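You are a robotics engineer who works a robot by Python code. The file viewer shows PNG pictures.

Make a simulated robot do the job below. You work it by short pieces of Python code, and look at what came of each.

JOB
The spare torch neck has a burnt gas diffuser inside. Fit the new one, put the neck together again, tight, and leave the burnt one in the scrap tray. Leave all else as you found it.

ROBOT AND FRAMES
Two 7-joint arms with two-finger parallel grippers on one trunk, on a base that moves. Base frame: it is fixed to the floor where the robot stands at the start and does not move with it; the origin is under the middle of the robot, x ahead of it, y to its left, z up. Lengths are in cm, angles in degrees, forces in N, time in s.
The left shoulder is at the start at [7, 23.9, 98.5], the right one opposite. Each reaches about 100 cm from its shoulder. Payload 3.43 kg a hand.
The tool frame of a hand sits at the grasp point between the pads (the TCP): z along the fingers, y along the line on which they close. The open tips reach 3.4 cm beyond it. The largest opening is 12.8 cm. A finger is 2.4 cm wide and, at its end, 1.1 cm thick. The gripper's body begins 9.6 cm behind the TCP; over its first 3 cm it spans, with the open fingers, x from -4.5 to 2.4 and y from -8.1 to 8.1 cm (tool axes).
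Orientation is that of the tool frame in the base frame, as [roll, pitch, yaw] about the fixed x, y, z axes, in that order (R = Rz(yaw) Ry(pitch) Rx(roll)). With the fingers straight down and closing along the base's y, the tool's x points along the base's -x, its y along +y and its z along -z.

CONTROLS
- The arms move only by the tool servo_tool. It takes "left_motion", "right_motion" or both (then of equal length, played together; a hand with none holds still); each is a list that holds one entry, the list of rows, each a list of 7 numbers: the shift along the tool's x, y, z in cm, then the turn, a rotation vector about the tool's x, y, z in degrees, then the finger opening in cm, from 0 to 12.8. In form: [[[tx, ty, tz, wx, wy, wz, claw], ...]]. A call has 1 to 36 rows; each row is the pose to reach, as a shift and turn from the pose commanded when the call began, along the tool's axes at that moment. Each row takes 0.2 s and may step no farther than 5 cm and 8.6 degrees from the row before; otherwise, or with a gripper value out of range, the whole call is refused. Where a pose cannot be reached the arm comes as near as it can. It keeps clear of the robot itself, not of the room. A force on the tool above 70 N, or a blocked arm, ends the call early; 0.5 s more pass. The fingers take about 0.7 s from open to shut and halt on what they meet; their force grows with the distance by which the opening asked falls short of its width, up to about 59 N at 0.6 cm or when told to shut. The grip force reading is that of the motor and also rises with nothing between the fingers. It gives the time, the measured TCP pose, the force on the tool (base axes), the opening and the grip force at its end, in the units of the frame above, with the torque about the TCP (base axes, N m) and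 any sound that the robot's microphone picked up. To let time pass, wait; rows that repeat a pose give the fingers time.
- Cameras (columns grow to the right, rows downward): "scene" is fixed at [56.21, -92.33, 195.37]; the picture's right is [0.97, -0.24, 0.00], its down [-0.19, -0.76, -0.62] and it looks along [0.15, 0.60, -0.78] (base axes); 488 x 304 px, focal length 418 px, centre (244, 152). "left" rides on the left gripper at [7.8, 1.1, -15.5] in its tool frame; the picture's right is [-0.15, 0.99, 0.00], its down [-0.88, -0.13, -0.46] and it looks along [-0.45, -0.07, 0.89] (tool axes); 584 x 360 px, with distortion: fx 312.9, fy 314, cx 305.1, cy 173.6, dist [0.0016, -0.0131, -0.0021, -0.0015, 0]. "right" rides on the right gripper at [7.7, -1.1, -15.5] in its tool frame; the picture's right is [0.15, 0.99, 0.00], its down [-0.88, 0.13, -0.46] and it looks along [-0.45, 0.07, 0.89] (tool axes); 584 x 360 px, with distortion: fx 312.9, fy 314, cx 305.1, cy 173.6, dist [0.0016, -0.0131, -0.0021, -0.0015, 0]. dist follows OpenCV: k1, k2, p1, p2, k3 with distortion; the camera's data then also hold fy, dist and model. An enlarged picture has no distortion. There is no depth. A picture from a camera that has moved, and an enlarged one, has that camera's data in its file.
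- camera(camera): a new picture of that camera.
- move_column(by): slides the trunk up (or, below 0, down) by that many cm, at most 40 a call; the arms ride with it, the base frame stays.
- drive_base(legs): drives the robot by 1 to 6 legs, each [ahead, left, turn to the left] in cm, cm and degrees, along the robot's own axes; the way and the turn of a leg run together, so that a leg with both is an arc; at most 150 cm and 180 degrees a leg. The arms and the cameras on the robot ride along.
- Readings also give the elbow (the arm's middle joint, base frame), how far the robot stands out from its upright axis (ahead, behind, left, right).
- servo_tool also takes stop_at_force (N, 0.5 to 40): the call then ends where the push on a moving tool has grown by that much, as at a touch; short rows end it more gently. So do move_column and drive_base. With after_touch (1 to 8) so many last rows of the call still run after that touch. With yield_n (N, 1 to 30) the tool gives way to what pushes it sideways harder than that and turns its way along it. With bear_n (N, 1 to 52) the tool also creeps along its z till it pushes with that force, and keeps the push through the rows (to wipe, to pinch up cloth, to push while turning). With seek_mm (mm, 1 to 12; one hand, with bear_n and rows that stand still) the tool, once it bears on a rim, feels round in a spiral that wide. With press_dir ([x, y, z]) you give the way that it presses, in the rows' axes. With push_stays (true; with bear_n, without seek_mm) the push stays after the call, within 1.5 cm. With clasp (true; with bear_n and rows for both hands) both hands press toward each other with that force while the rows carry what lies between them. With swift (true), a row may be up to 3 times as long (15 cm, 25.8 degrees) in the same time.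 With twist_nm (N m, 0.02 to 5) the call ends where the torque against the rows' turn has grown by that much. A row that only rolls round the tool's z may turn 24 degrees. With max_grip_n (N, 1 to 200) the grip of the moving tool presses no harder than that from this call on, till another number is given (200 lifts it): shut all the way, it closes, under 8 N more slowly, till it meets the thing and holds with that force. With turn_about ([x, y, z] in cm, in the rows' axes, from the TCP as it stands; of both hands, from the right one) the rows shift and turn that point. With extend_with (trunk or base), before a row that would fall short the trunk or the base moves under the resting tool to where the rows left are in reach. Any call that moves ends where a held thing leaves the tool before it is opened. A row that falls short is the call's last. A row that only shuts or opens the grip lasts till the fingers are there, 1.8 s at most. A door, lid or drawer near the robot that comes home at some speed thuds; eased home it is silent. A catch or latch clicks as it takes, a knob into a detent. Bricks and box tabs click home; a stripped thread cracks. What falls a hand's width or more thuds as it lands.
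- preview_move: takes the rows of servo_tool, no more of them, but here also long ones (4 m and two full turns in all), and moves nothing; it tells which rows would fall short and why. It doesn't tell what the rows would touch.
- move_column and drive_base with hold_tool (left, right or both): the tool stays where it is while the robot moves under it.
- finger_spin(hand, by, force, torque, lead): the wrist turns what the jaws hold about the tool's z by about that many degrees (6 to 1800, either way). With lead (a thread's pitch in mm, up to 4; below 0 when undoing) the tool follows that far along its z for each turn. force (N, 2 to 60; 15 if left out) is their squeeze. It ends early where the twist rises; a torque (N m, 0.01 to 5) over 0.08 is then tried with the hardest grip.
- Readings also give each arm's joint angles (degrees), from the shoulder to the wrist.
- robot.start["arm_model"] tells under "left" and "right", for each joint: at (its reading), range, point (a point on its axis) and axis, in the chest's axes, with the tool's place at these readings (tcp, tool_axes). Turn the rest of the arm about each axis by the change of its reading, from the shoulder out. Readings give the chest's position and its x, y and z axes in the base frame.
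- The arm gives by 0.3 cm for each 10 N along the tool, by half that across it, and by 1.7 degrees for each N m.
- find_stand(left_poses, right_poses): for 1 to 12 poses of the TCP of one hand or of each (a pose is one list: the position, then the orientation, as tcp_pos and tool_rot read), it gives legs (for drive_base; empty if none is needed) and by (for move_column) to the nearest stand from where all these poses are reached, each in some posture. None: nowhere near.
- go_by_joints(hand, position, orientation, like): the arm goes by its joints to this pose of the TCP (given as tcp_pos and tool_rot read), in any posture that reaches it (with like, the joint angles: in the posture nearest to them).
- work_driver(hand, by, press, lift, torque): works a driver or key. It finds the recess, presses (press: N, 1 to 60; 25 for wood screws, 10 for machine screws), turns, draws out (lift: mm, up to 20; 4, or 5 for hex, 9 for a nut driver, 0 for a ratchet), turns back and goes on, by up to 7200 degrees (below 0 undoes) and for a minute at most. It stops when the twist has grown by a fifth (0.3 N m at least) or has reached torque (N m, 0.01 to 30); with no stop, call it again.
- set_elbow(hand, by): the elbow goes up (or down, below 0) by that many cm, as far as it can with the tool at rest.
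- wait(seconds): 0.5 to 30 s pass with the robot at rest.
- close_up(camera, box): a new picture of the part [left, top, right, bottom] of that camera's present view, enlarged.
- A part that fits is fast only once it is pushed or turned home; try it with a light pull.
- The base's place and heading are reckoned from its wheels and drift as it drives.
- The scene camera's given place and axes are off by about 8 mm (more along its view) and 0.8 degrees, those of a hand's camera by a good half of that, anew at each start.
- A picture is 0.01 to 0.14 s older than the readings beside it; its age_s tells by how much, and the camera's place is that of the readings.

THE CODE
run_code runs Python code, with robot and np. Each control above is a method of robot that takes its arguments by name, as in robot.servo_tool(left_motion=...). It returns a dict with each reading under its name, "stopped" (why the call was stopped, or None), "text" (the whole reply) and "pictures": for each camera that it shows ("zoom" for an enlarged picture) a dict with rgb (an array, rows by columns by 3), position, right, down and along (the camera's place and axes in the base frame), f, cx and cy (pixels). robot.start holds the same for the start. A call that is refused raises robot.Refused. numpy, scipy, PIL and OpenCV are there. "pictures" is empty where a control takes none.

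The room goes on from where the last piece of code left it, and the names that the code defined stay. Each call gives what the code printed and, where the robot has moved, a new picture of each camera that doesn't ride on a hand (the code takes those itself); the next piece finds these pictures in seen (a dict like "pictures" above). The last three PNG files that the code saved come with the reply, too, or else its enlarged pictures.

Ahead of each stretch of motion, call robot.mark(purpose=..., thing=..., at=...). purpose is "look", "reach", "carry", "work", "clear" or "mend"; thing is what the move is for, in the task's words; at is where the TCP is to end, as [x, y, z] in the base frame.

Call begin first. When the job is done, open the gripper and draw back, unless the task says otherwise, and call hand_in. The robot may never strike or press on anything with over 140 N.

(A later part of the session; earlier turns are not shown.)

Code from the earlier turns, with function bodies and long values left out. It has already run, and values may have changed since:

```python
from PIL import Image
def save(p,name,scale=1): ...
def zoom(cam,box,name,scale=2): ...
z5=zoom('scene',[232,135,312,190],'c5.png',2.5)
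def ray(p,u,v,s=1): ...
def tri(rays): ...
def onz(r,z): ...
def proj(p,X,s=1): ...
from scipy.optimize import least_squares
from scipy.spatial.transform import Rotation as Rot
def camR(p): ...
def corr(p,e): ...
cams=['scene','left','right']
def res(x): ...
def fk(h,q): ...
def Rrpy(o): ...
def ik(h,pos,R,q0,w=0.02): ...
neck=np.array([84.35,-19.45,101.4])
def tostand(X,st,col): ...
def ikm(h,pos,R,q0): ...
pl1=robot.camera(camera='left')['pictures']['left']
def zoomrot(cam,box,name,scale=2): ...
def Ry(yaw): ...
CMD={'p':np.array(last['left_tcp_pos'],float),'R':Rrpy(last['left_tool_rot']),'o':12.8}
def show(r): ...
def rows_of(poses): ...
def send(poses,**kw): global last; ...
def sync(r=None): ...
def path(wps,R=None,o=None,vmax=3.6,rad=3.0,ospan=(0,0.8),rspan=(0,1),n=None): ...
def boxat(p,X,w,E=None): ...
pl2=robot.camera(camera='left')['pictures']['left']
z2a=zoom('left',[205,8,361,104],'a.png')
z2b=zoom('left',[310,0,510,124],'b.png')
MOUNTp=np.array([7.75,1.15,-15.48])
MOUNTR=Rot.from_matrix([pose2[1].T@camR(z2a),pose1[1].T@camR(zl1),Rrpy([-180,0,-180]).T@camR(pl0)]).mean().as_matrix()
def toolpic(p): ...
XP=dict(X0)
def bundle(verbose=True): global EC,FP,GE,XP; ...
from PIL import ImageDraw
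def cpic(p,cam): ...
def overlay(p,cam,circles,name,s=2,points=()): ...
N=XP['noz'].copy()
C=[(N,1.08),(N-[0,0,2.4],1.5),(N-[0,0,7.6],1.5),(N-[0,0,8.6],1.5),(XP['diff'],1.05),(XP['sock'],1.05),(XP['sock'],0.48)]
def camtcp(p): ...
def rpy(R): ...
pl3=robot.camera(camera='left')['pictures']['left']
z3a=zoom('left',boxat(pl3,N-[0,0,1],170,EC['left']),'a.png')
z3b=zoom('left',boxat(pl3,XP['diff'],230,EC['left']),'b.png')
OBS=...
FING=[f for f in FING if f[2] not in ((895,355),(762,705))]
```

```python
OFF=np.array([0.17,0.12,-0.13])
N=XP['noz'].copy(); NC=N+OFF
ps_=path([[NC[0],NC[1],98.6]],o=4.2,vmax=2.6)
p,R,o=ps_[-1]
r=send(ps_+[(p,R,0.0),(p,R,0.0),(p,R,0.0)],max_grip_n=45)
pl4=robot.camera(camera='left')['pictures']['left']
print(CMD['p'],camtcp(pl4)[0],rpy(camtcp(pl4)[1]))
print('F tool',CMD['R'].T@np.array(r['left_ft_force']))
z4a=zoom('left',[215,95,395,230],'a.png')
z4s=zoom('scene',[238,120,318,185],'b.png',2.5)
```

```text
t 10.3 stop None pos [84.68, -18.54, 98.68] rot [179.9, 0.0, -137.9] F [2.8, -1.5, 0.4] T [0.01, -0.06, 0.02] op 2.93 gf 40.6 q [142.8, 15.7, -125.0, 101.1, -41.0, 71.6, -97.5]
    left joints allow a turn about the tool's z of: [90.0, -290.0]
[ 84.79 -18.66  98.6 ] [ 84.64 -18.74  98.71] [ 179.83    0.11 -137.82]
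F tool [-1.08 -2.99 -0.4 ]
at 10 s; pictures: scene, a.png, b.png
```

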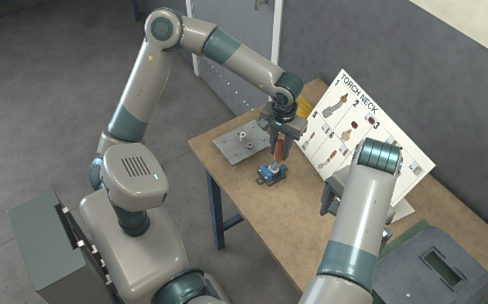

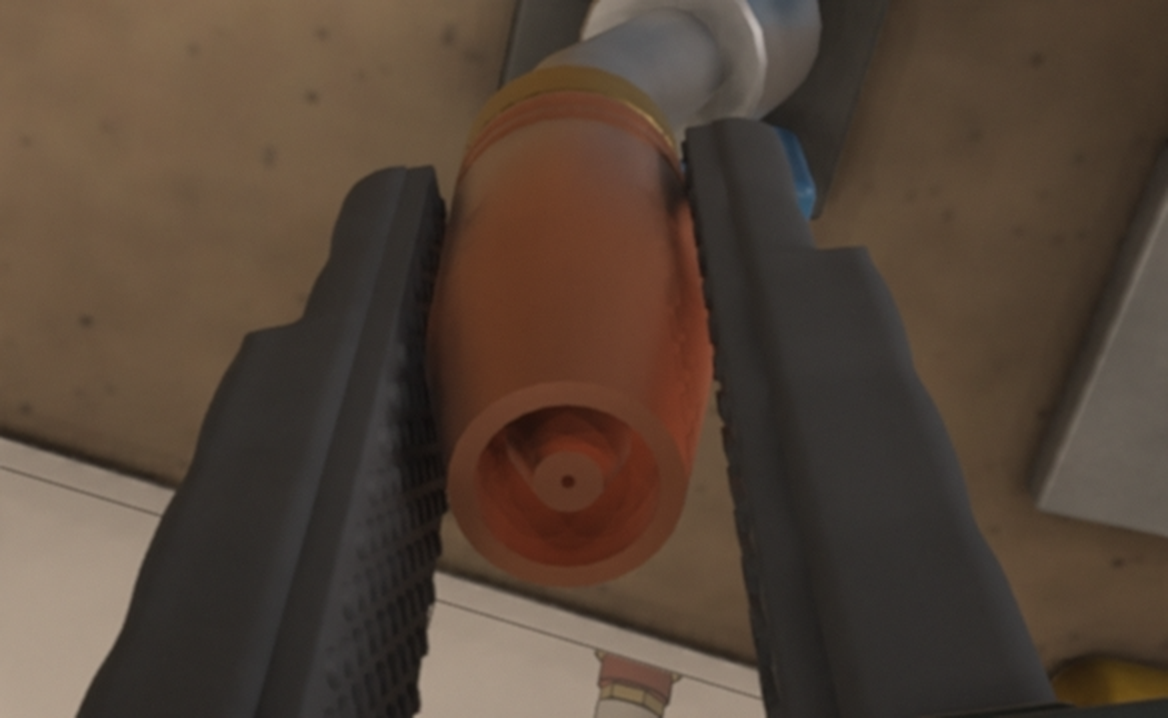

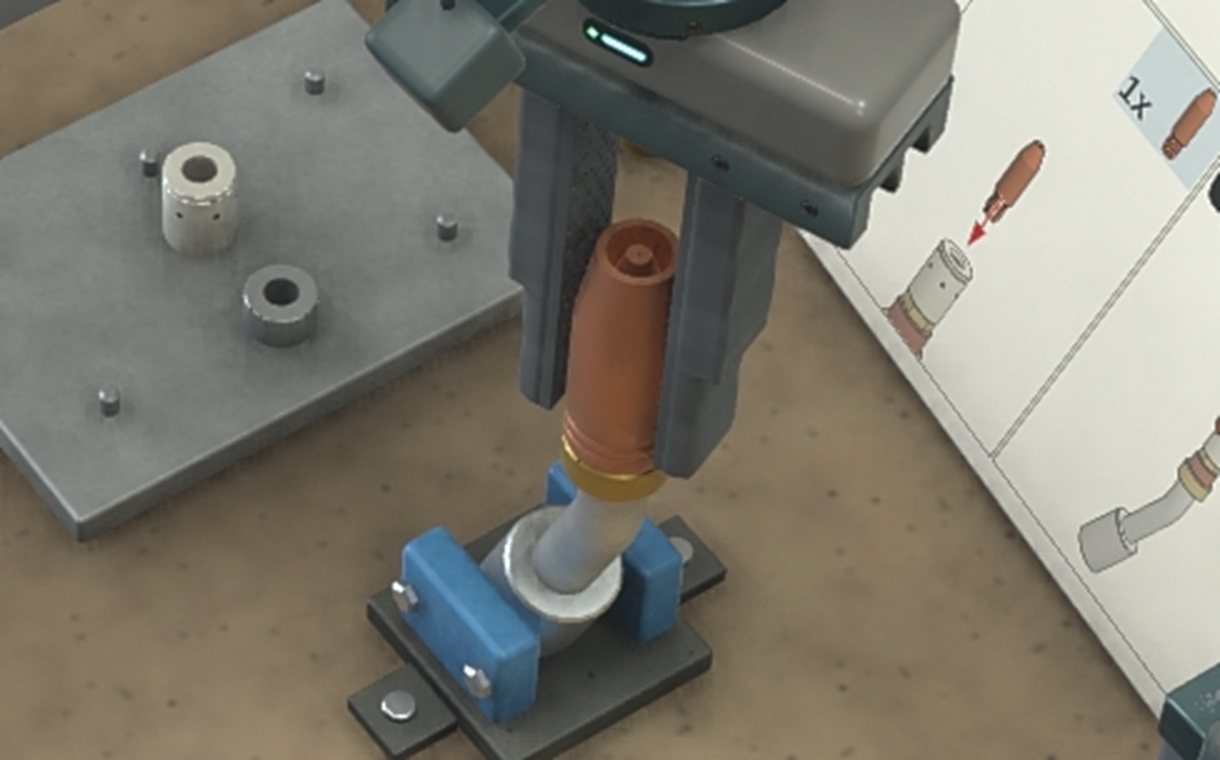

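```python
OBS+=[('noz','left',z4a,2,(567,483),'v4')]
NC=CMD['p']+CMD['R']@np.array([0,-0.04,0]); ZG_NOZ=98.6
print(NC)
robot.mark(purpose='work',thing='nozzle',at=[NC[0],NC[1],101.0])
R=CMD['R']
r=send([(np.array([NC[0],NC[1],98.6+d]),R,0.0) for d in (0.2,0.5,0.8,1.2,1.6,2.0,2.4)],stop_at_force=35)
z=zoom('scene',[238,120,318,185],'b.png',2.5)
```

```text
[ 84.82 -18.69  98.6 ]
t 12.2 stop None pos [84.63, -18.46, 100.93] rot [180.0, -0.1, -137.9] F [1.3, -1.7, -1.4] T [-0.06, -0.03, 0.01] op 2.93 gf 40.1 q [144.0, 15.9, -124.3, 99.0, -39.5, 74.4, -98.9]
    left joints allow a turn about the tool's z of: [90.0, -290.0]
    heard: pop
at 12 s; pictures: scene, b.png
```

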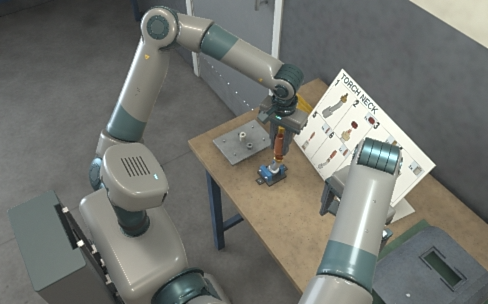

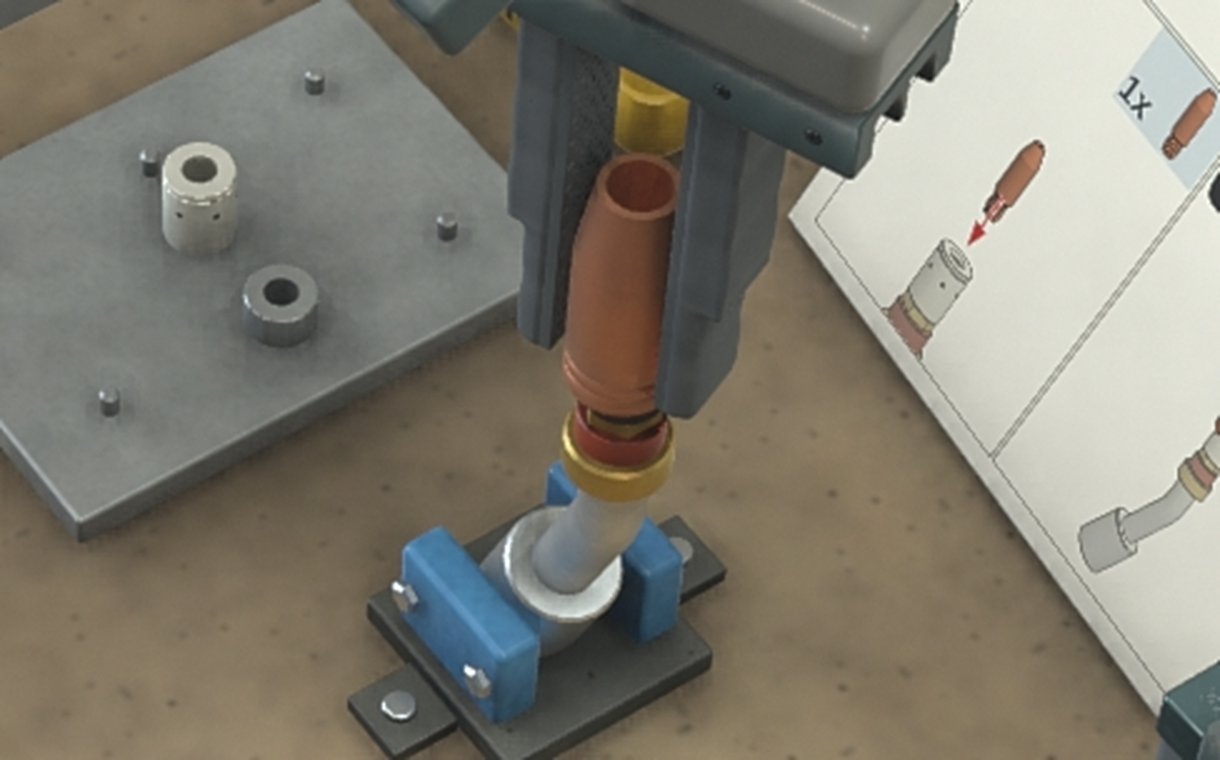

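```python
BC=XP['B']+OFF
robot.mark(purpose='carry',thing='nozzle',at=[BC[0],BC[1],87.2])
ps_=path([[NC[0],NC[1],110.0],[BC[0]+2.0,BC[1]-2.2,105.0],[BC[0],BC[1],94],[BC[0],BC[1],89.0]],rad=2.8,vmax=3.6)
for p,_,_ in ps_: print(p)
r=send(ps_)
pl5=robot.camera(camera='left')['pictures']['left']
print(CMD['p'],camtcp(pl5)[0],rpy(camtcp(pl5)[1]))
save(pl5,'a.png',2)
z=zoom('scene',[208,120,308,185],'b.png',2.5)
```

```text
[ 84.82 -18.69 101.32]
[ 84.82 -18.69 102.28]
[ 84.82 -18.69 103.85]
[ 84.82 -18.69 105.97]
[ 84.66 -18.51 108.53]
[ 82.91 -16.55 108.96]
[ 80.87 -14.25 107.84]
[ 78.71 -11.83 106.65]
[ 76.56  -9.43 105.29]
[ 75.24  -7.96 102.54]
[74.66 -7.32 99.38]
[74.14 -6.74 96.5 ]
[73.81 -6.38 93.96]
[73.69 -6.25 91.85]
[73.68 -6.24 90.28]
[73.68 -6.24 89.32]
[73.68 -6.24 89.  ]
t 16.1 stop None pos [73.54, -6.13, 89.05] rot [179.9, 0.0, -137.9] F [-0.4, 0.1, -1.1] T [0.01, 0.01, -0.04] op 2.93 gf 40.4 q [136.4, 41.7, -124.0, 125.8, -62.3, 72.4, -88.7]
    left joints allow a turn about the tool's z of: [90.0, -270.0]
[73.68 -6.24 89.  ] [73.62 -6.08 89.04] [ 179.79    0.15 -137.84]
at 16 s; pictures: scene, a.png, b.png
```

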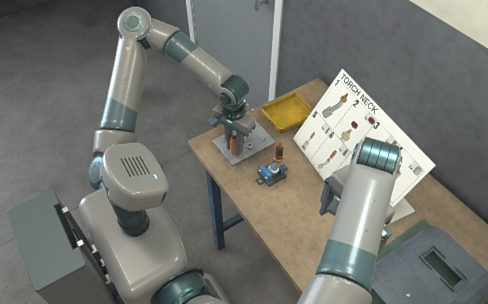

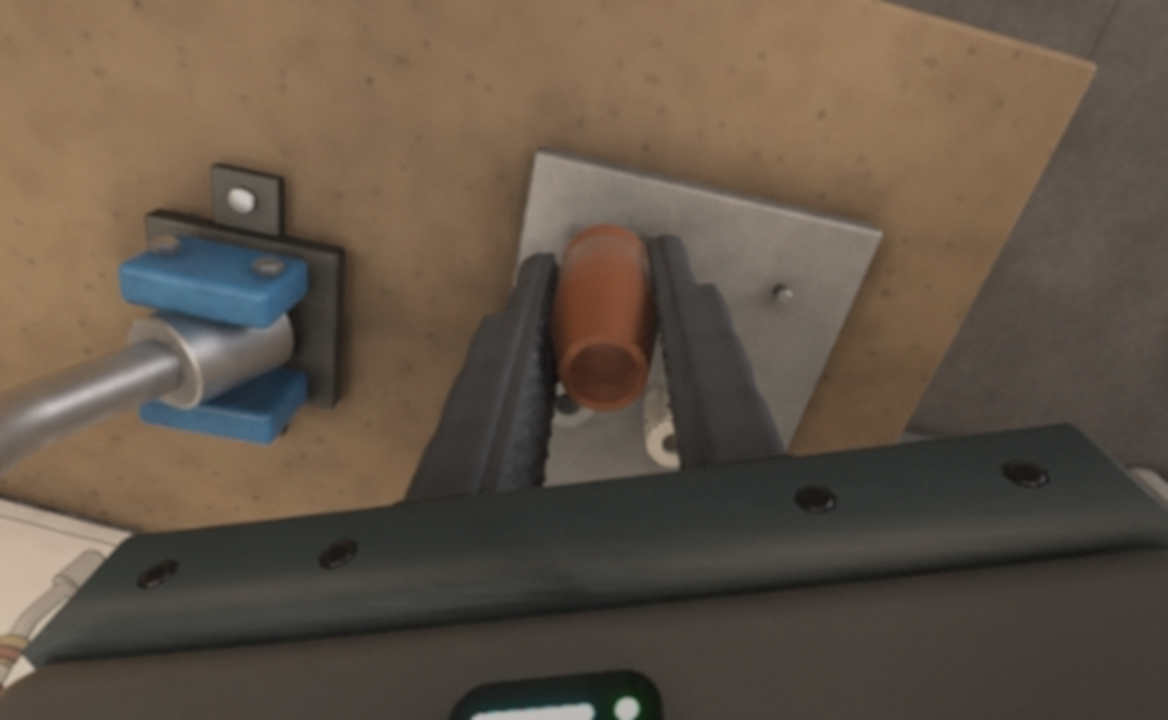

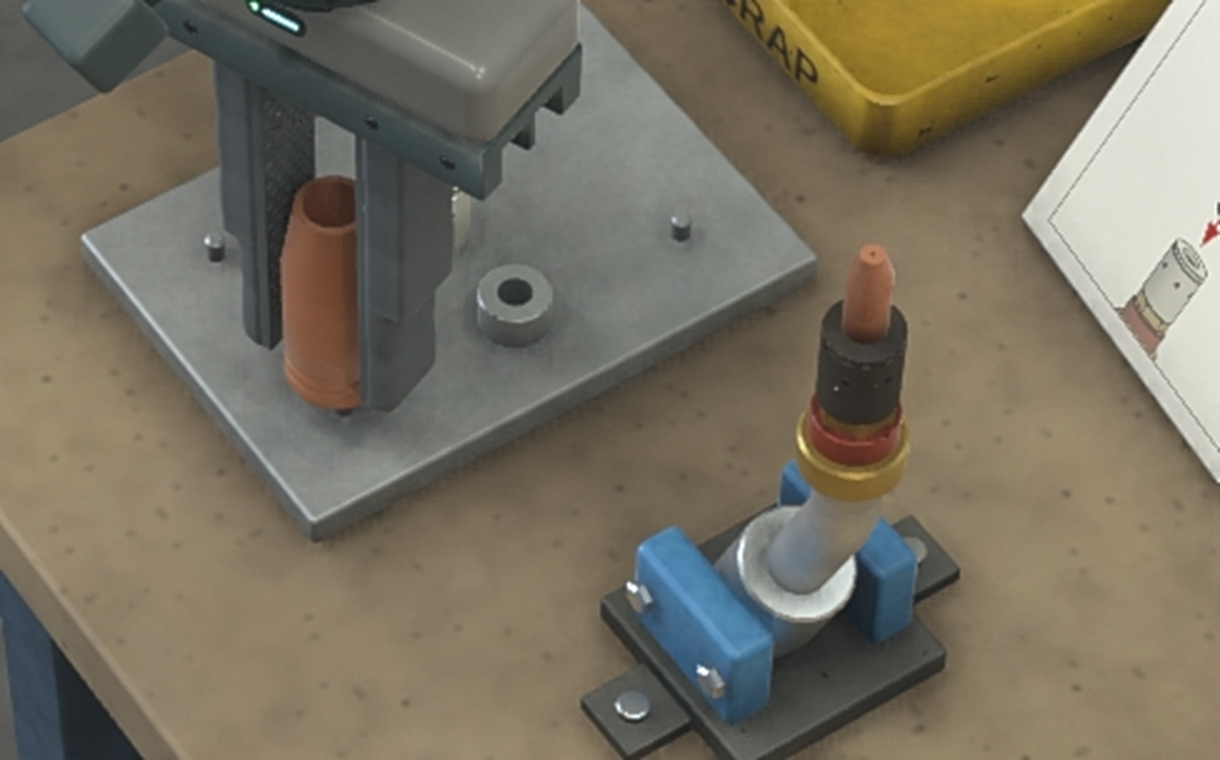

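```python
z5a=zoom('left',[255,65,455,190],'a.png')
z5b=zoom('left',[60,65,220,165],'b.png')
R=CMD['R']
r=send([(np.array([BC[0],BC[1],z_]),R,0.0) for z_ in (88.5,88.0,87.7,87.5,87.35,87.2,87.05,86.9,86.75,86.6)],stop_at_force=4)
pl6=robot.camera(camera='left')['pictures']['left']
print(CMD['p'],camtcp(pl6)[0],rpy(camtcp(pl6)[1]))
z6s=zoom('scene',[238,132,318,182],'c.png',2.5)
```

```text
t 18.4 stop stopped in row 9 (left hand): the force on the tool changed by as much as was asked; the commanded pose now lies on the row's line, as far along as the tool got pos [73.53, -6.03, 87.28] rot [180.0, -0.1, -137.9] F [0.5, 0.1, -0.2] T [-0.03, -0.02, 0.03] op 2.93 gf 40.6 q [134.5, 42.0, -124.4, 126.9, -64.7, 71.1, -87.4]
    left joints allow a turn about the tool's z of: [90.0, -270.0]
    stopped in row 9 (left hand): the force on the tool changed by as much as was asked; the commanded pose now lies on the row's line, as far along as the tool got
[73.68 -6.24 86.6 ] [73.46 -6.12 87.33] [ 179.96    0.09 -137.87]
at 18 s; pictures: scene, a.png, b.png, c.png
```

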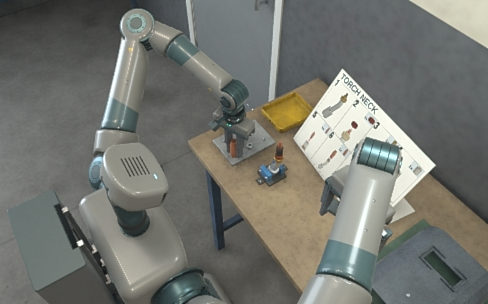

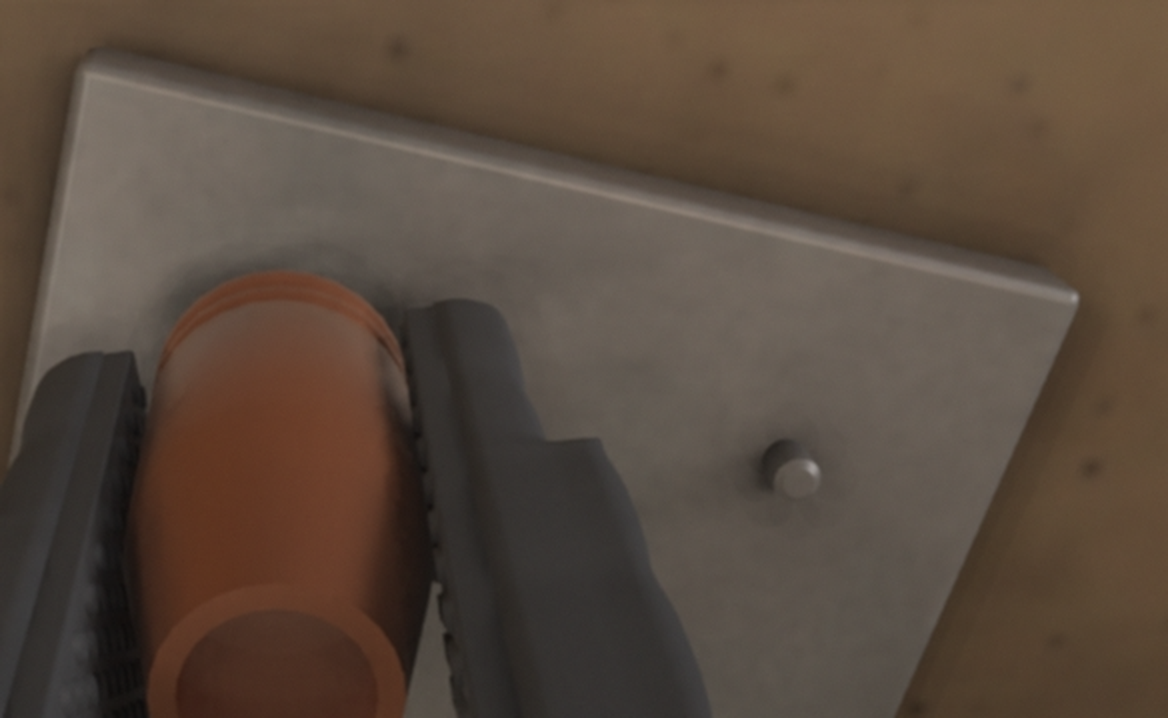

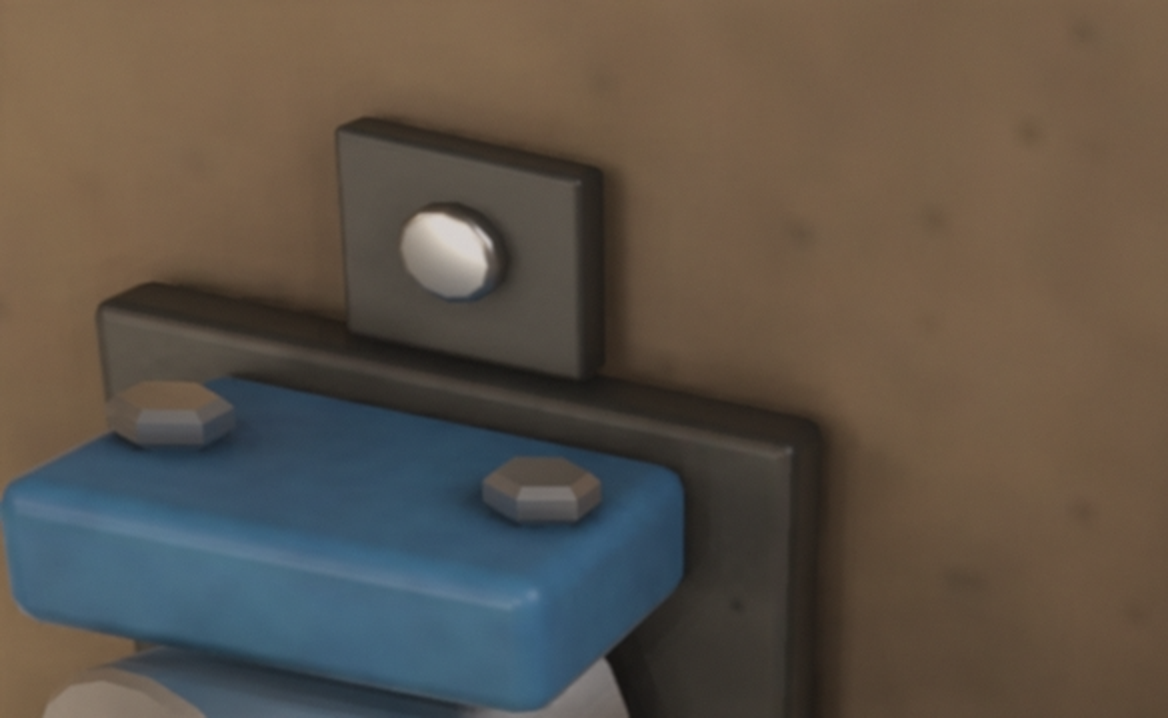

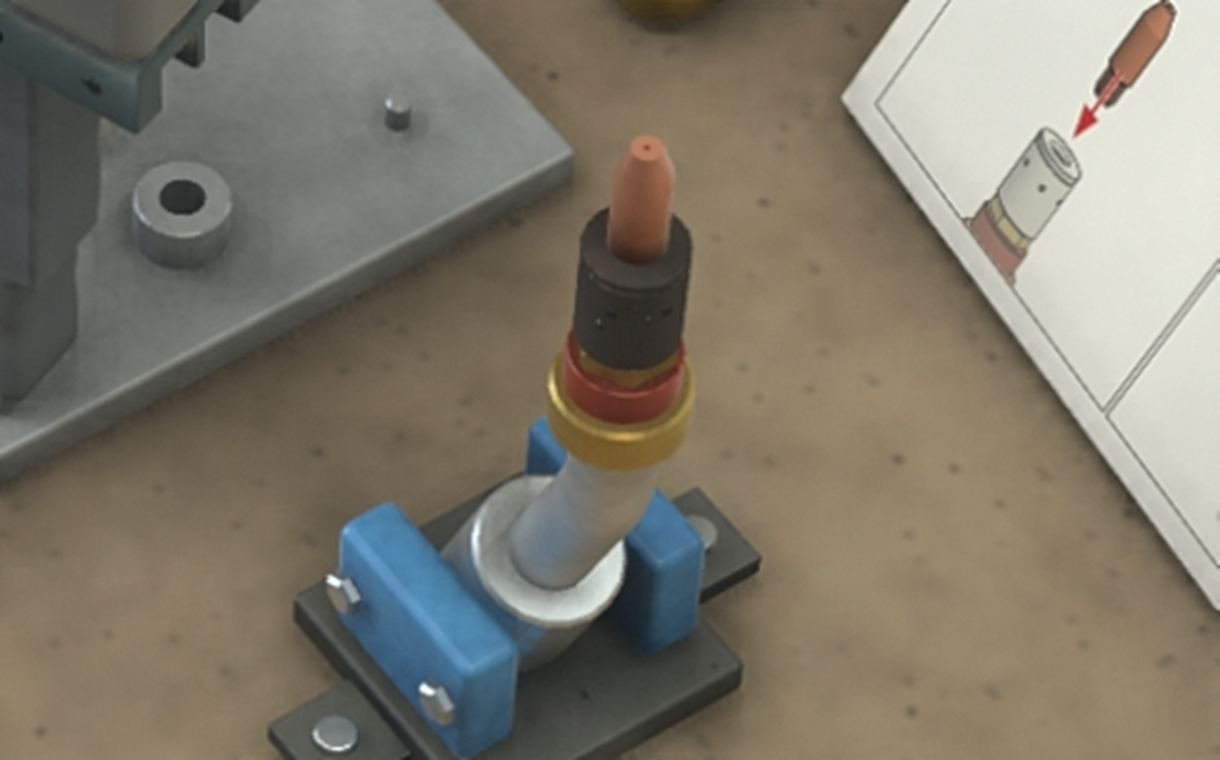

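```python
CMD['p'][2]=87.24; NOZPARK=CMD['p'].copy()
OBS+=[('A','left',z5a,2,(797,478),'v5'),('k1','left',z5a,2,(1079,297),'v5'),('k2','left',z5a,2,(79,69),'v5'),('bolt','left',z5b,2,(448,253),'v5'),('sock','scene',z6s,2.5,(182,197),'sc'),('E','scene',z6s,2.5,(398,105),'sc'),('bolt','scene',z6s,2.5,(335,733),'sc')]
OBS=[o for o in OBS if not(o[0]=='bolt2' and o[5]=='sc')]
bundle();print(GE)
N=XP['noz'].copy()
def at(z): return np.array([N[0],N[1],z])
overlay(z6s,'scene',[(at(N[2]-0.1),0.33),(at(N[2]-1.1),0.65),(at(N[2]-3.1),0.65),(at(N[2]-3.1),1.15),(at(N[2]-5.8),1.15),(at(N[2]-7.35),1.5)],'a.png',2.5)
```

```text
fing [ 1.16 -0.35]
  fing [-0.45  0.49]
  fing [-0.51 -1.89]
  fing [ 1.01 -2.71]
  fing [-0.7  -0.29]
  fing [0.09 1.86]
  fing [1.71 0.51]
  fing [-0.75  2.81]
  fing [-1.04 -1.14]
cost 20.128747363407356 drift [-0.39 -0.23 -0.3 ] fp [1.16 0.07 3.4 ]
scene [-0.36  0.64  0.26 -0.05 -0.3  -0.55] [0.4  0.41 0.36 0.17 0.16 0.18]
left [ 0.22  0.37 -0.45 -0.81 -0.25  0.26] [0.05 0.06 0.16 0.14 0.14 0.12]
right [ 0.27 -0.17  0.16  0.26  0.24 -0.04] [0.26 0.26 0.26 0.23 0.23 0.22]
A [71.19  0.27 83.55] [0.08 0.08 0.19]
B [73.62 -6.31 83.55] [0.08 0.07 0.19]
C [76.81  2.35 83.55] [0.09 0.09 0.19]
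D [82.42  4.44 83.55] [0.1  0.09 0.19]
E [84.87 -2.13 83.55] [0.09 0.08 0.19]
bolt [ 79.28 -18.09  82.57] [0.08 0.06 0.18]
bolt2 [ 88.33 -14.74  82.57] [0.09 0.07 0.19]
diff [77.74 -0.23 85.63] [0.08 0.08 0.2 ]
k1 [67.44  2.02 82.74] [0.09 0.09 0.19]
k2 [ 72.   -10.07  82.75] [0.07 0.07 0.19]
k3 [84.14  8.27 82.75] [0.1  0.1  0.19]
k4 [88.65 -3.86 82.74] [0.09 0.08 0.19]
noz [ 84.65 -18.76 101.52] [0.07 0.05 0.18]
sock [79.27 -4.22 84.21] [0.08 0.08 0.2 ]
{'pre': array([ 0.  ,  0.01,  0.  , -0.01,  0.02, -0.01]), 'v1': array([-0.01, -0.01,  0.01,  0.  , -0.02, -0.01]), 'v2': array([ 0.03,  0.01, -0.01, -0.01,  0.03,  0.03]), 'v3': array([-0.02,  0.02,  0.02, -0.03, -0.02,  0.01]), 'v4': array([ 0.  ,  0.03, -0.  , -0.02,  0.  , -0.  ]), 'v5': array([ 0.  , -0.07, -0.02,  0.05, -0.01, -0.01])}
at 18 s; pictures: a.png
```

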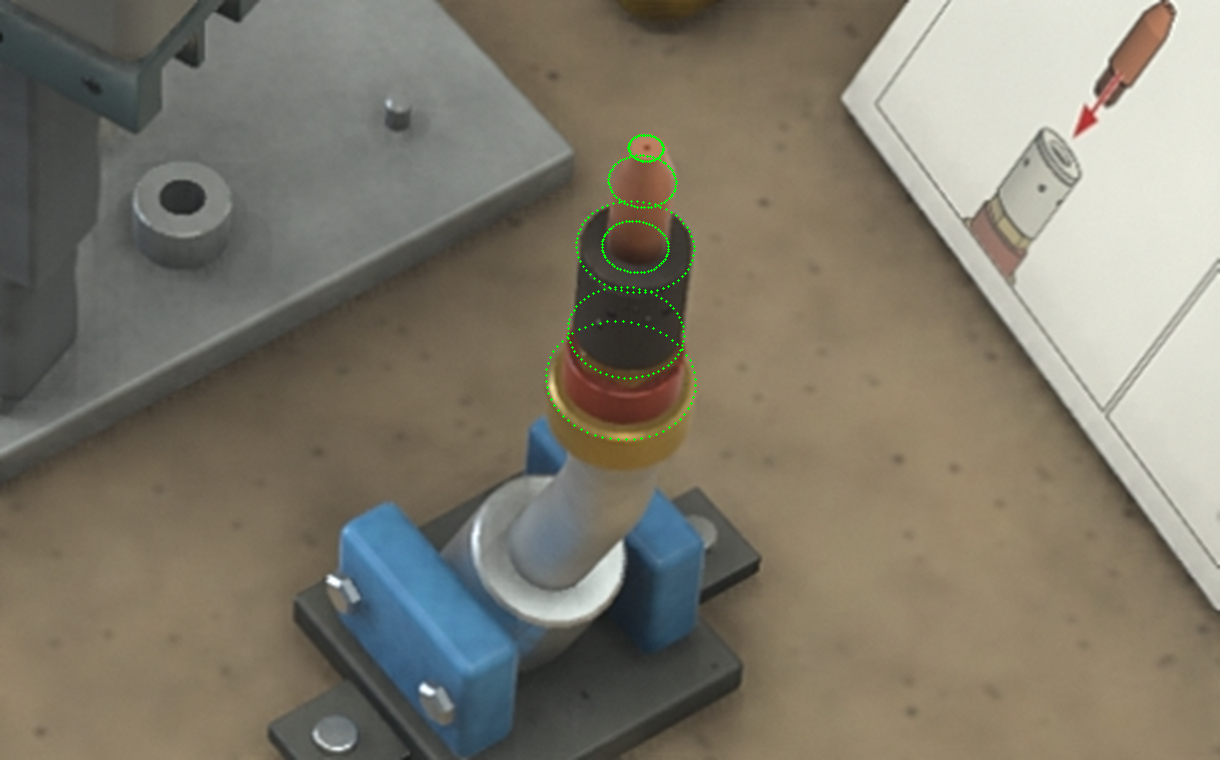

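```python
robot.mark(purpose='reach',thing='contact tip',at=[NC[0],NC[1],102.4])
R=CMD['R'];p=CMD['p'].copy()
CMD['o']=4.2
ps_=path([[p[0],p[1],97.5],[79.5,-12.8,107.5],[NC[0],NC[1],108.5],[NC[0],NC[1],105.6]],o=2.8,ospan=(0.4,0.9),rad=3,vmax=3.8)
r=send([(p,R,4.2)]+ps_)
pl7=robot.camera(camera='left')['pictures']['left']
print(CMD['p'],camtcp(pl7)[0],rpy(camtcp(pl7)[1]))
z7a=zoom('left',boxat(pl7,N-[0,0,2],110,EC['left']),'a.png')
z7b=zoom('left',boxat(pl7,XP['sock'],200,EC['left']),'b.png')
save(pl7,'c.png',2)
print(proj(cpic(z7a,'left'),N-[0,0,.1],2))
for n in ('A','C','D','E','sock','diff'): print(n,proj(cpic(z7b,'left'),XP[n],2))
```

```text
t 22.2 stop None pos [84.51, -18.59, 105.74] rot [179.9, -0.1, -137.9] F [1.1, 0.5, -0.4] T [0.0, -0.02, -0.02] op 2.85 gf 0.0 q [139.7, 18.7, -112.3, 93.6, -44.1, 86.3, -94.4]
    left joints allow a turn about the tool's z of: [90.0, -290.0]
[ 84.82 -18.69 105.6 ] [ 84.54 -18.53 105.83] [ 179.83    0.12 -137.85]
[576.47 456.88]
A [1008.64  146.47]
C [870.6  421.16]
D [750.37 660.24]
E [469.84 599.19]
sock [582.31 360.65]
diff [797.95 423.33]
at 22 s; pictures: scene, a.png, b.png, c.png
```

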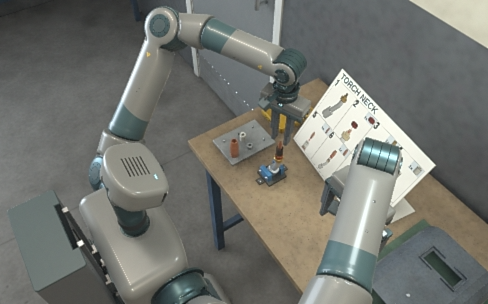

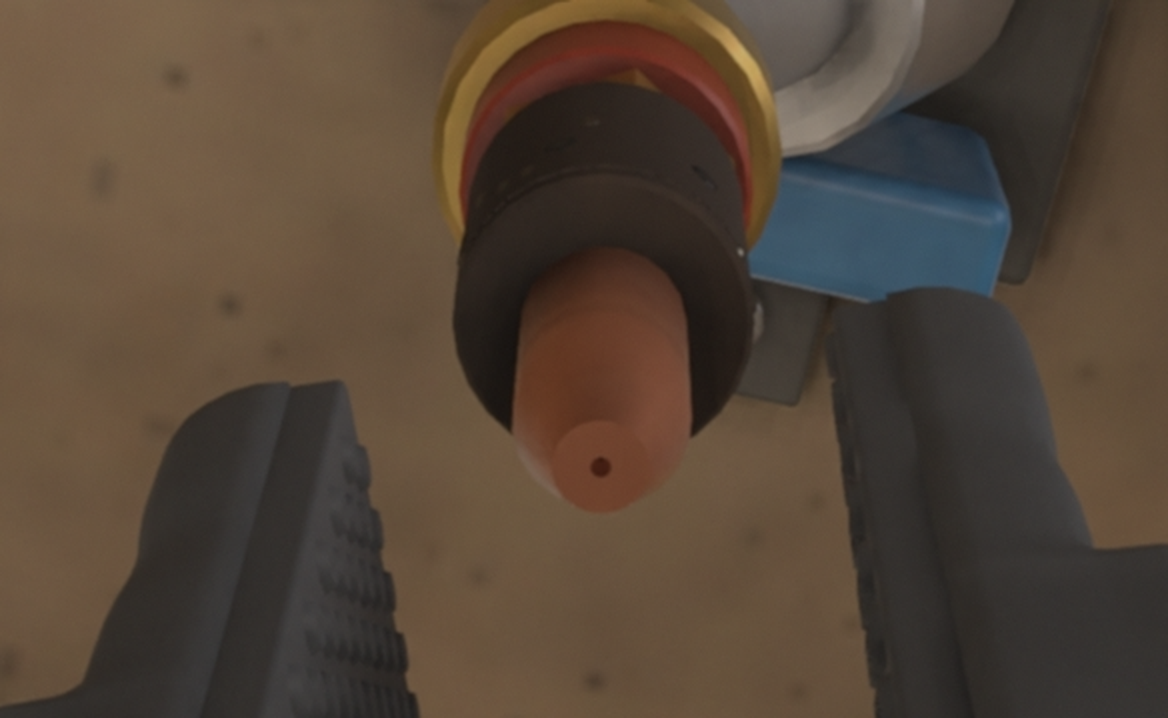

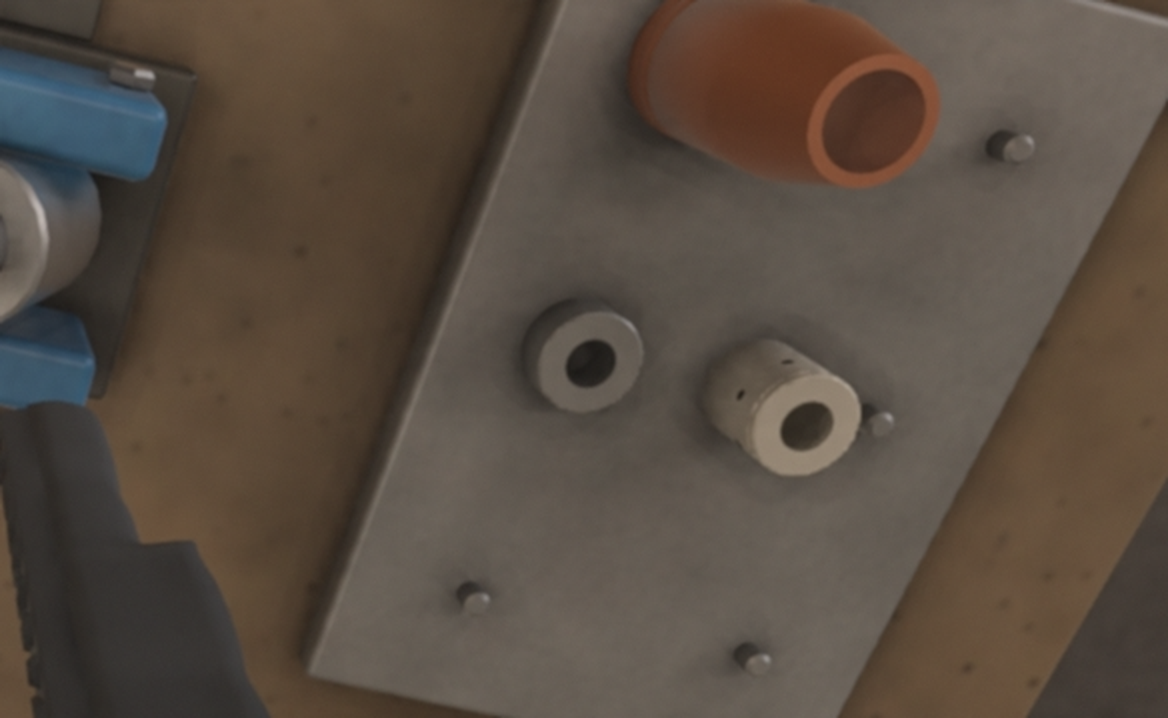

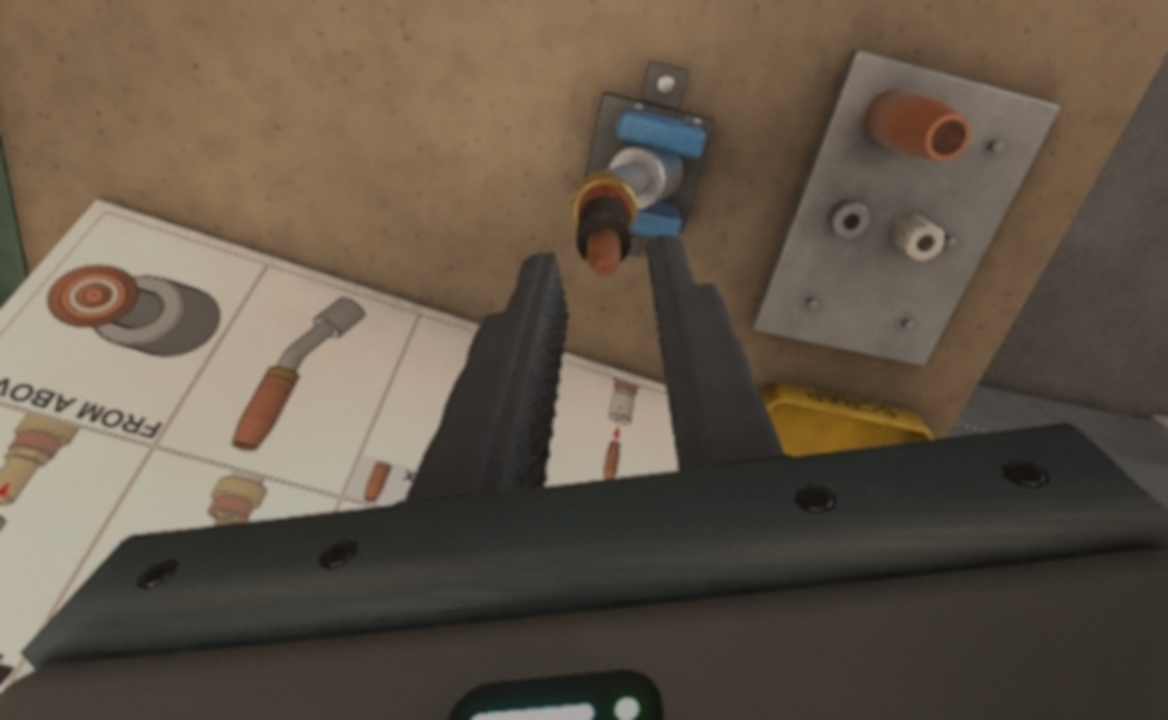

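```python
import inspect
OBS+=[('tip','left',z7a,2,(600,466),'v7'),('tip','scene',z6s,2.5,(647,147),'sc'),('tip','left',z4a,2,(568,481),'v4'),('tip','left',z3a,2,(594,391),'v3'),('tip','left',z2a,2,(397,593),'v2'),
('A','left',z7b,2,(1019,148),'v7'),('C','left',z7b,2,(880,423),'v7'),('D','left',z7b,2,(759,663),'v7'),('E','left',z7b,2,(477,602),'v7'),('sock','left',z7b,2,(591,363),'v7'),('diff','left',z7b,2,(807,426),'v7'),('k4','left',z7b,2,(310,674),'v7')]
OBS=[o for o in OBS if o[0]!='noz']
XP['tip']=N-[0,0,0.1]
FING+=[(z7a,2,(343,379),(1,-1),2.85),(z7a,2,(830,309),(1,1),2.85)]
def bundle(verbose=True,sp=0.1,sr=0.1):
    global EC,XP,GE,FP
    names=sorted({o[0] for o in OBS});groups=sorted({o[5] for o in OBS}-{'sc'})
    def unpack(x):
        E={c:x[6*i:6*i+6] for i,c in enumerate(cams)};k=18
        G={g:x[k+6*i:k+6*i+6] for i,g in enumerate(groups)};k+=6*len(groups)
        X={n:x[k+3*i:k+3*i+3] for i,n in enumerate(names)};k+=3*len(names)
        return E,G,X,x[k:k+3],x[k+3:]
    def res(x,det=False):
        E,G,X,dr,fp=unpack(x);r=[];cache={};Rd=Rrpy([0,0,dr[2]])
        for n,c,p,s,uv,g in OBS:
            if id(p) not in cache:
                q=corr(p,G[g]) if g!='sc' else p
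                cache[id(p)]=corr(q,E[c])
            Y=X[n]
            if g in('pre','sc'): Y=Rd@(Y-[37,-42,0])+[37+dr[0],-42+dr[1],0]
            e=(proj(cache[id(p)],Y,s)-uv); r+=list(e/(3.0 if n[0] in 'kb' else 1.3))
            if det and np.linalg.norm(e)>3.5: print('  res',n,g,e)
        for p,s,uv,(sx,sy),o in FING:
            e=proj(corr(toolpic(p),E['left']),[sx*fp[0],sy*(o/2+fp[1]),fp[2]],s)-uv; r+=list(e/3.0)
            if det and np.linalg.norm(e)>3.5: print('  fing',e)
        r+=[(fp[0]-1.2)/0.1,fp[1]/0.1,(fp[2]-3.4)/0.05]
        for c in cams:
            k=1 if c=='scene' else 0.55
            r+=list(E[c][:3]/(0.6*k))+list(E[c][3:]/(0.55*k))
        for g in groups: r+=list(G[g][:3]/sp)+list(G[g][3:]/sr)
        r+=list(dr/[0.8,0.8,0.5])
        for g in (['A','B','C','D','E'],['k1','k2','k3','k4'],['bolt','bolt2']):
            zz=np.array([X[n][2] for n in g]); r+=list((zz-zz.mean())/0.02)
        return np.array(r)
    x0=np.concatenate([EC[c] for c in cams]+[GE.get(g,np.zeros(6)) for g in groups]+[XP.get(n,neck) for n in names]+[EC['drift'],FP])
    sol=least_squares(res,x0,loss='soft_l1',f_scale=2)
    EC,GE,X,dr,FP=unpack(sol.x);XP.update(X);EC['drift']=dr
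    cov=np.linalg.inv(sol.jac.T@sol.jac);sd=unpack(np.sqrt(np.diag(cov)))
    if verbose:
        res(sol.x,True);print('cost',sol.cost,'drift',dr,'fp',FP)
        for c in cams[:2]: print(c,EC[c],sd[0][c])
        for n in names:
            if n[0] not in 'kb': print(n,X[n],sd[2][n])
bundle()
VIEW={'v2':(pl2,[84.5,-14.5,114]),'v3':(pl3,[84.69,-18.79,106.3]),'v4':(pl4,[84.82,-18.69,98.6]),'v5':(pl5,[73.68,-6.24,89]),'v7':(pl7,[84.82,-18.69,105.6])}
def views():
    for g,(p,c) in VIEW.items():
        t,R=camtcp(corr(p,GE[g]));print(g,'fit',t,rpy(R),'fit-cmd',t-c,'fit-read',t-camtcp(p)[0])
views()
def intool(p,uv,ztool,s=2): return onz(ray(corr(toolpic(p),EC['left']),*uv,s),ztool)
for g,p,uv in (('v3',z3a,(594,391)),('v4',z4a,(568,481)),('v7',z7a,(600,466))):
    t,R=camtcp(corr(VIEW[g][0],GE[g]));print(g,R.T@(XP['tip']-t))
```

```text
cost 21.270220595270462 drift [-0.29 -0.25 -0.25] fp [1.16 0.08 3.41]
scene [-0.27  0.37  0.15 -0.14 -0.34 -0.67] [0.39 0.41 0.4  0.17 0.16 0.18]
left [ 0.23  0.39 -0.5  -0.76 -0.26  0.19] [0.05 0.06 0.11 0.16 0.15 0.12]
A [71.12  0.24 83.62] [0.09 0.1  0.18]
B [73.57 -6.33 83.62] [0.08 0.08 0.18]
C [76.74  2.33 83.63] [0.09 0.1  0.18]
D [82.35  4.42 83.62] [0.1  0.11 0.18]
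E [84.81 -2.14 83.62] [0.09 0.09 0.18]
diff [77.68 -0.25 85.7 ] [0.08 0.09 0.18]
sock [79.21 -4.23 84.28] [0.08 0.09 0.18]
tip [ 84.62 -18.73 101.55] [0.07 0.05 0.17]
v2 fit [ 84.35 -14.45 114.19] [ 179.79    0.17 -149.86] fit-cmd [-0.15  0.05  0.19] fit-read [-0.01  0.07  0.03]
v3 fit [ 84.49 -18.93 106.41] [ 179.96    0.26 -137.91] fit-cmd [-0.2  -0.14  0.11] fit-read [ 0.04  0.03 -0.01]
v4 fit [ 84.66 -18.7   98.74] [ 179.83    0.13 -137.81] fit-cmd [-0.16 -0.01  0.14] fit-read [0.02 0.04 0.02]
v5 fit [73.51 -6.14 89.02] [ 179.79    0.12 -137.84] fit-cmd [-0.17  0.1   0.02] fit-read [-0.11 -0.06 -0.01]
v7 fit [ 84.6  -18.63 105.79] [ 179.88    0.08 -137.86] fit-cmd [-0.22  0.06  0.19] fit-read [ 0.06 -0.1  -0.04]
v3 [-0.2   0.06  4.86]
v4 [ 0.05  0.01 -2.81]
v7 [ 0.06 -0.1   4.24]
at 22 s; pictures: none, as the robot has not moved
```

```python
N=XP['tip'].copy()
def vp(p,g): return corr(p,GE[g])
overlay(vp(z7a,'v7'),'left',[(at(N[2]),0.31),(at(N[2]-0.9),0.6),(at(N[2]-2.8),0.6),(at(N[2]-2.8),1.1),(at(N[2]-5.5),1.1),(at(N[2]-7.3),1.5)],'a.png',2)
overlay(z6s,'scene',[(at(N[2]),0.31),(at(N[2]-0.9),0.6),(at(N[2]-2.8),0.6),(at(N[2]-2.8),1.1),(at(N[2]-5.5),1.1),(at(N[2]-7.3),1.5)],'b.png',2.5)
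```

```text
at 22 s; pictures: a.png, b.png
```

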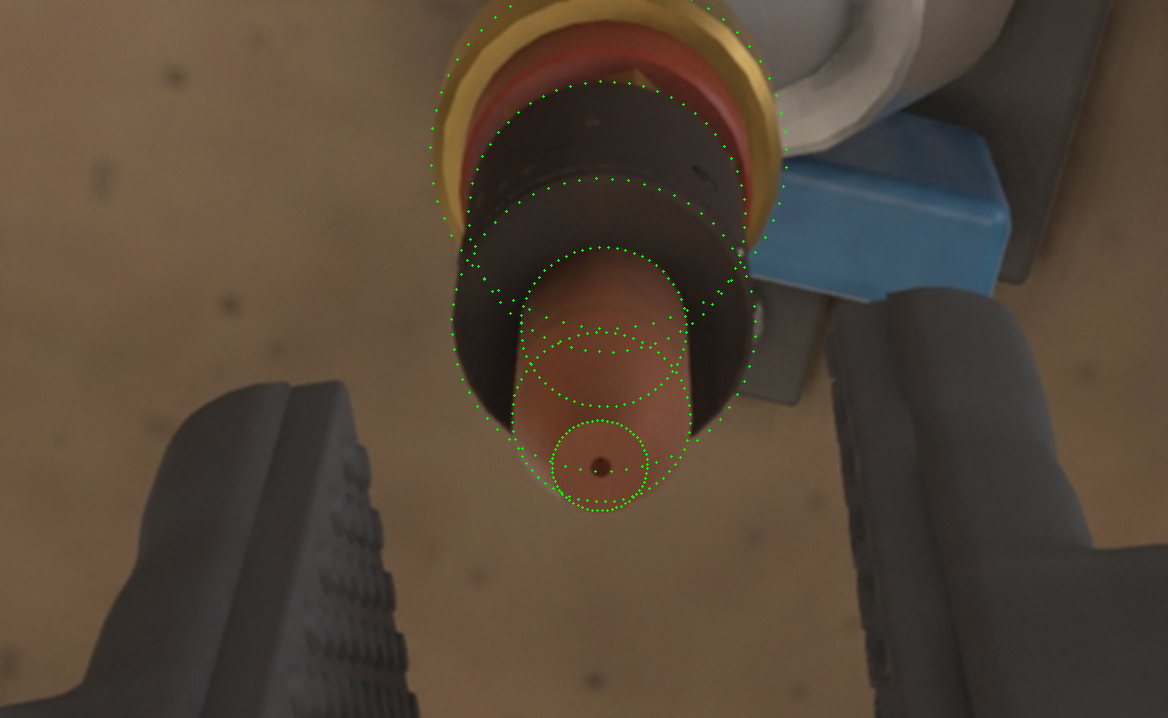

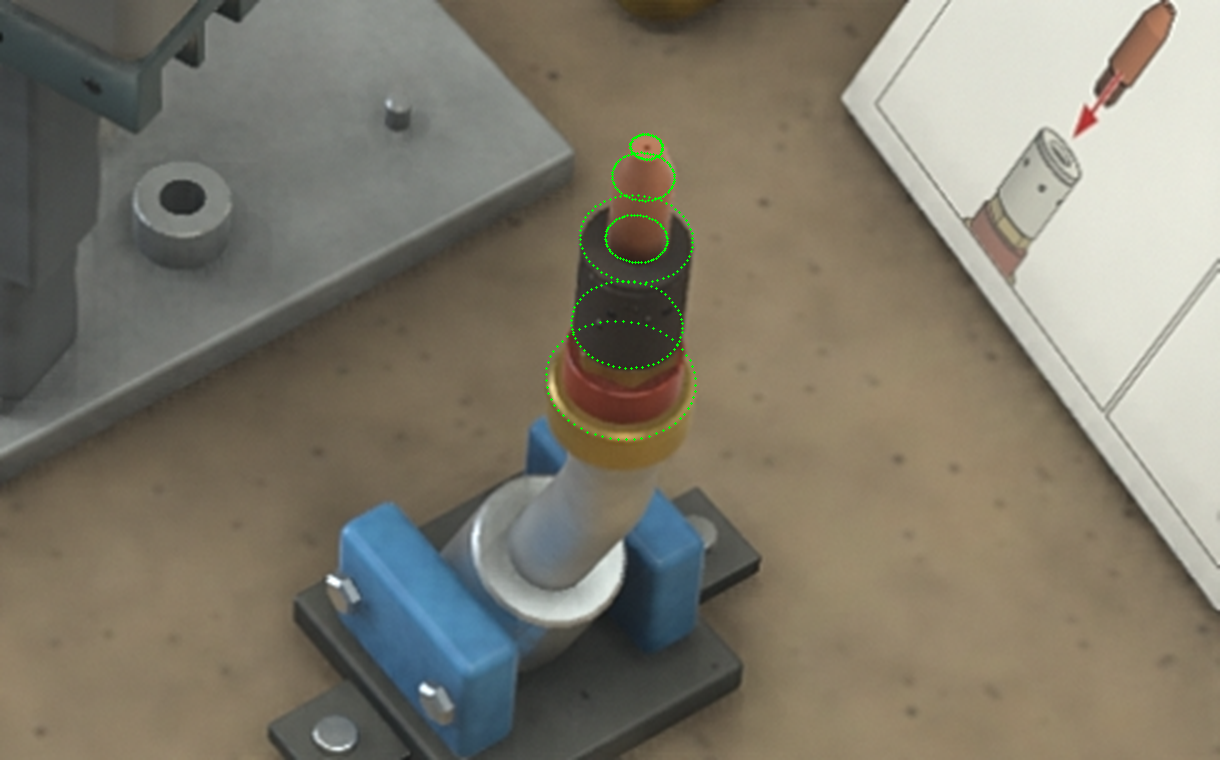

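```python
NC=np.array([84.82,-18.77,0])
ps_=path([[NC[0],NC[1],102.4]],o=2.0,n=4)
p,R,o=ps_[-1]
r=send(ps_+[(p,R,0.0),(p,R,0.0),(p,R,0.0)],max_grip_n=200)
print('F tool',CMD['R'].T@np.array(r['left_ft_force']))
pl8=robot.camera(camera='left')['pictures']['left']
print(CMD['p'],camtcp(pl8)[0],rpy(camtcp(pl8)[1]))
z8a=zoom('left',[247,95,357,163],'a.png')
z8s=zoom('scene',[238,122,318,172],'b.png',2.5)
```

```text
t 24.7 stop None pos [84.63, -18.63, 102.55] rot [179.8, -0.1, -137.9] F [0.2, -1.8, 0.1] T [-0.07, -0.05, -0.01] op 0.97 gf 59.2 q [138.3, 19.0, -113.7, 97.1, -45.5, 82.6, -92.9]
    left joints allow a turn about the tool's z of: [90.0, -290.0]
F tool [ 1.06 -1.47 -0.1 ]
[ 84.82 -18.77 102.4 ] [ 84.64 -18.86 102.68] [ 179.82    0.05 -137.85]
at 25 s; pictures: scene, a.png, b.png
```

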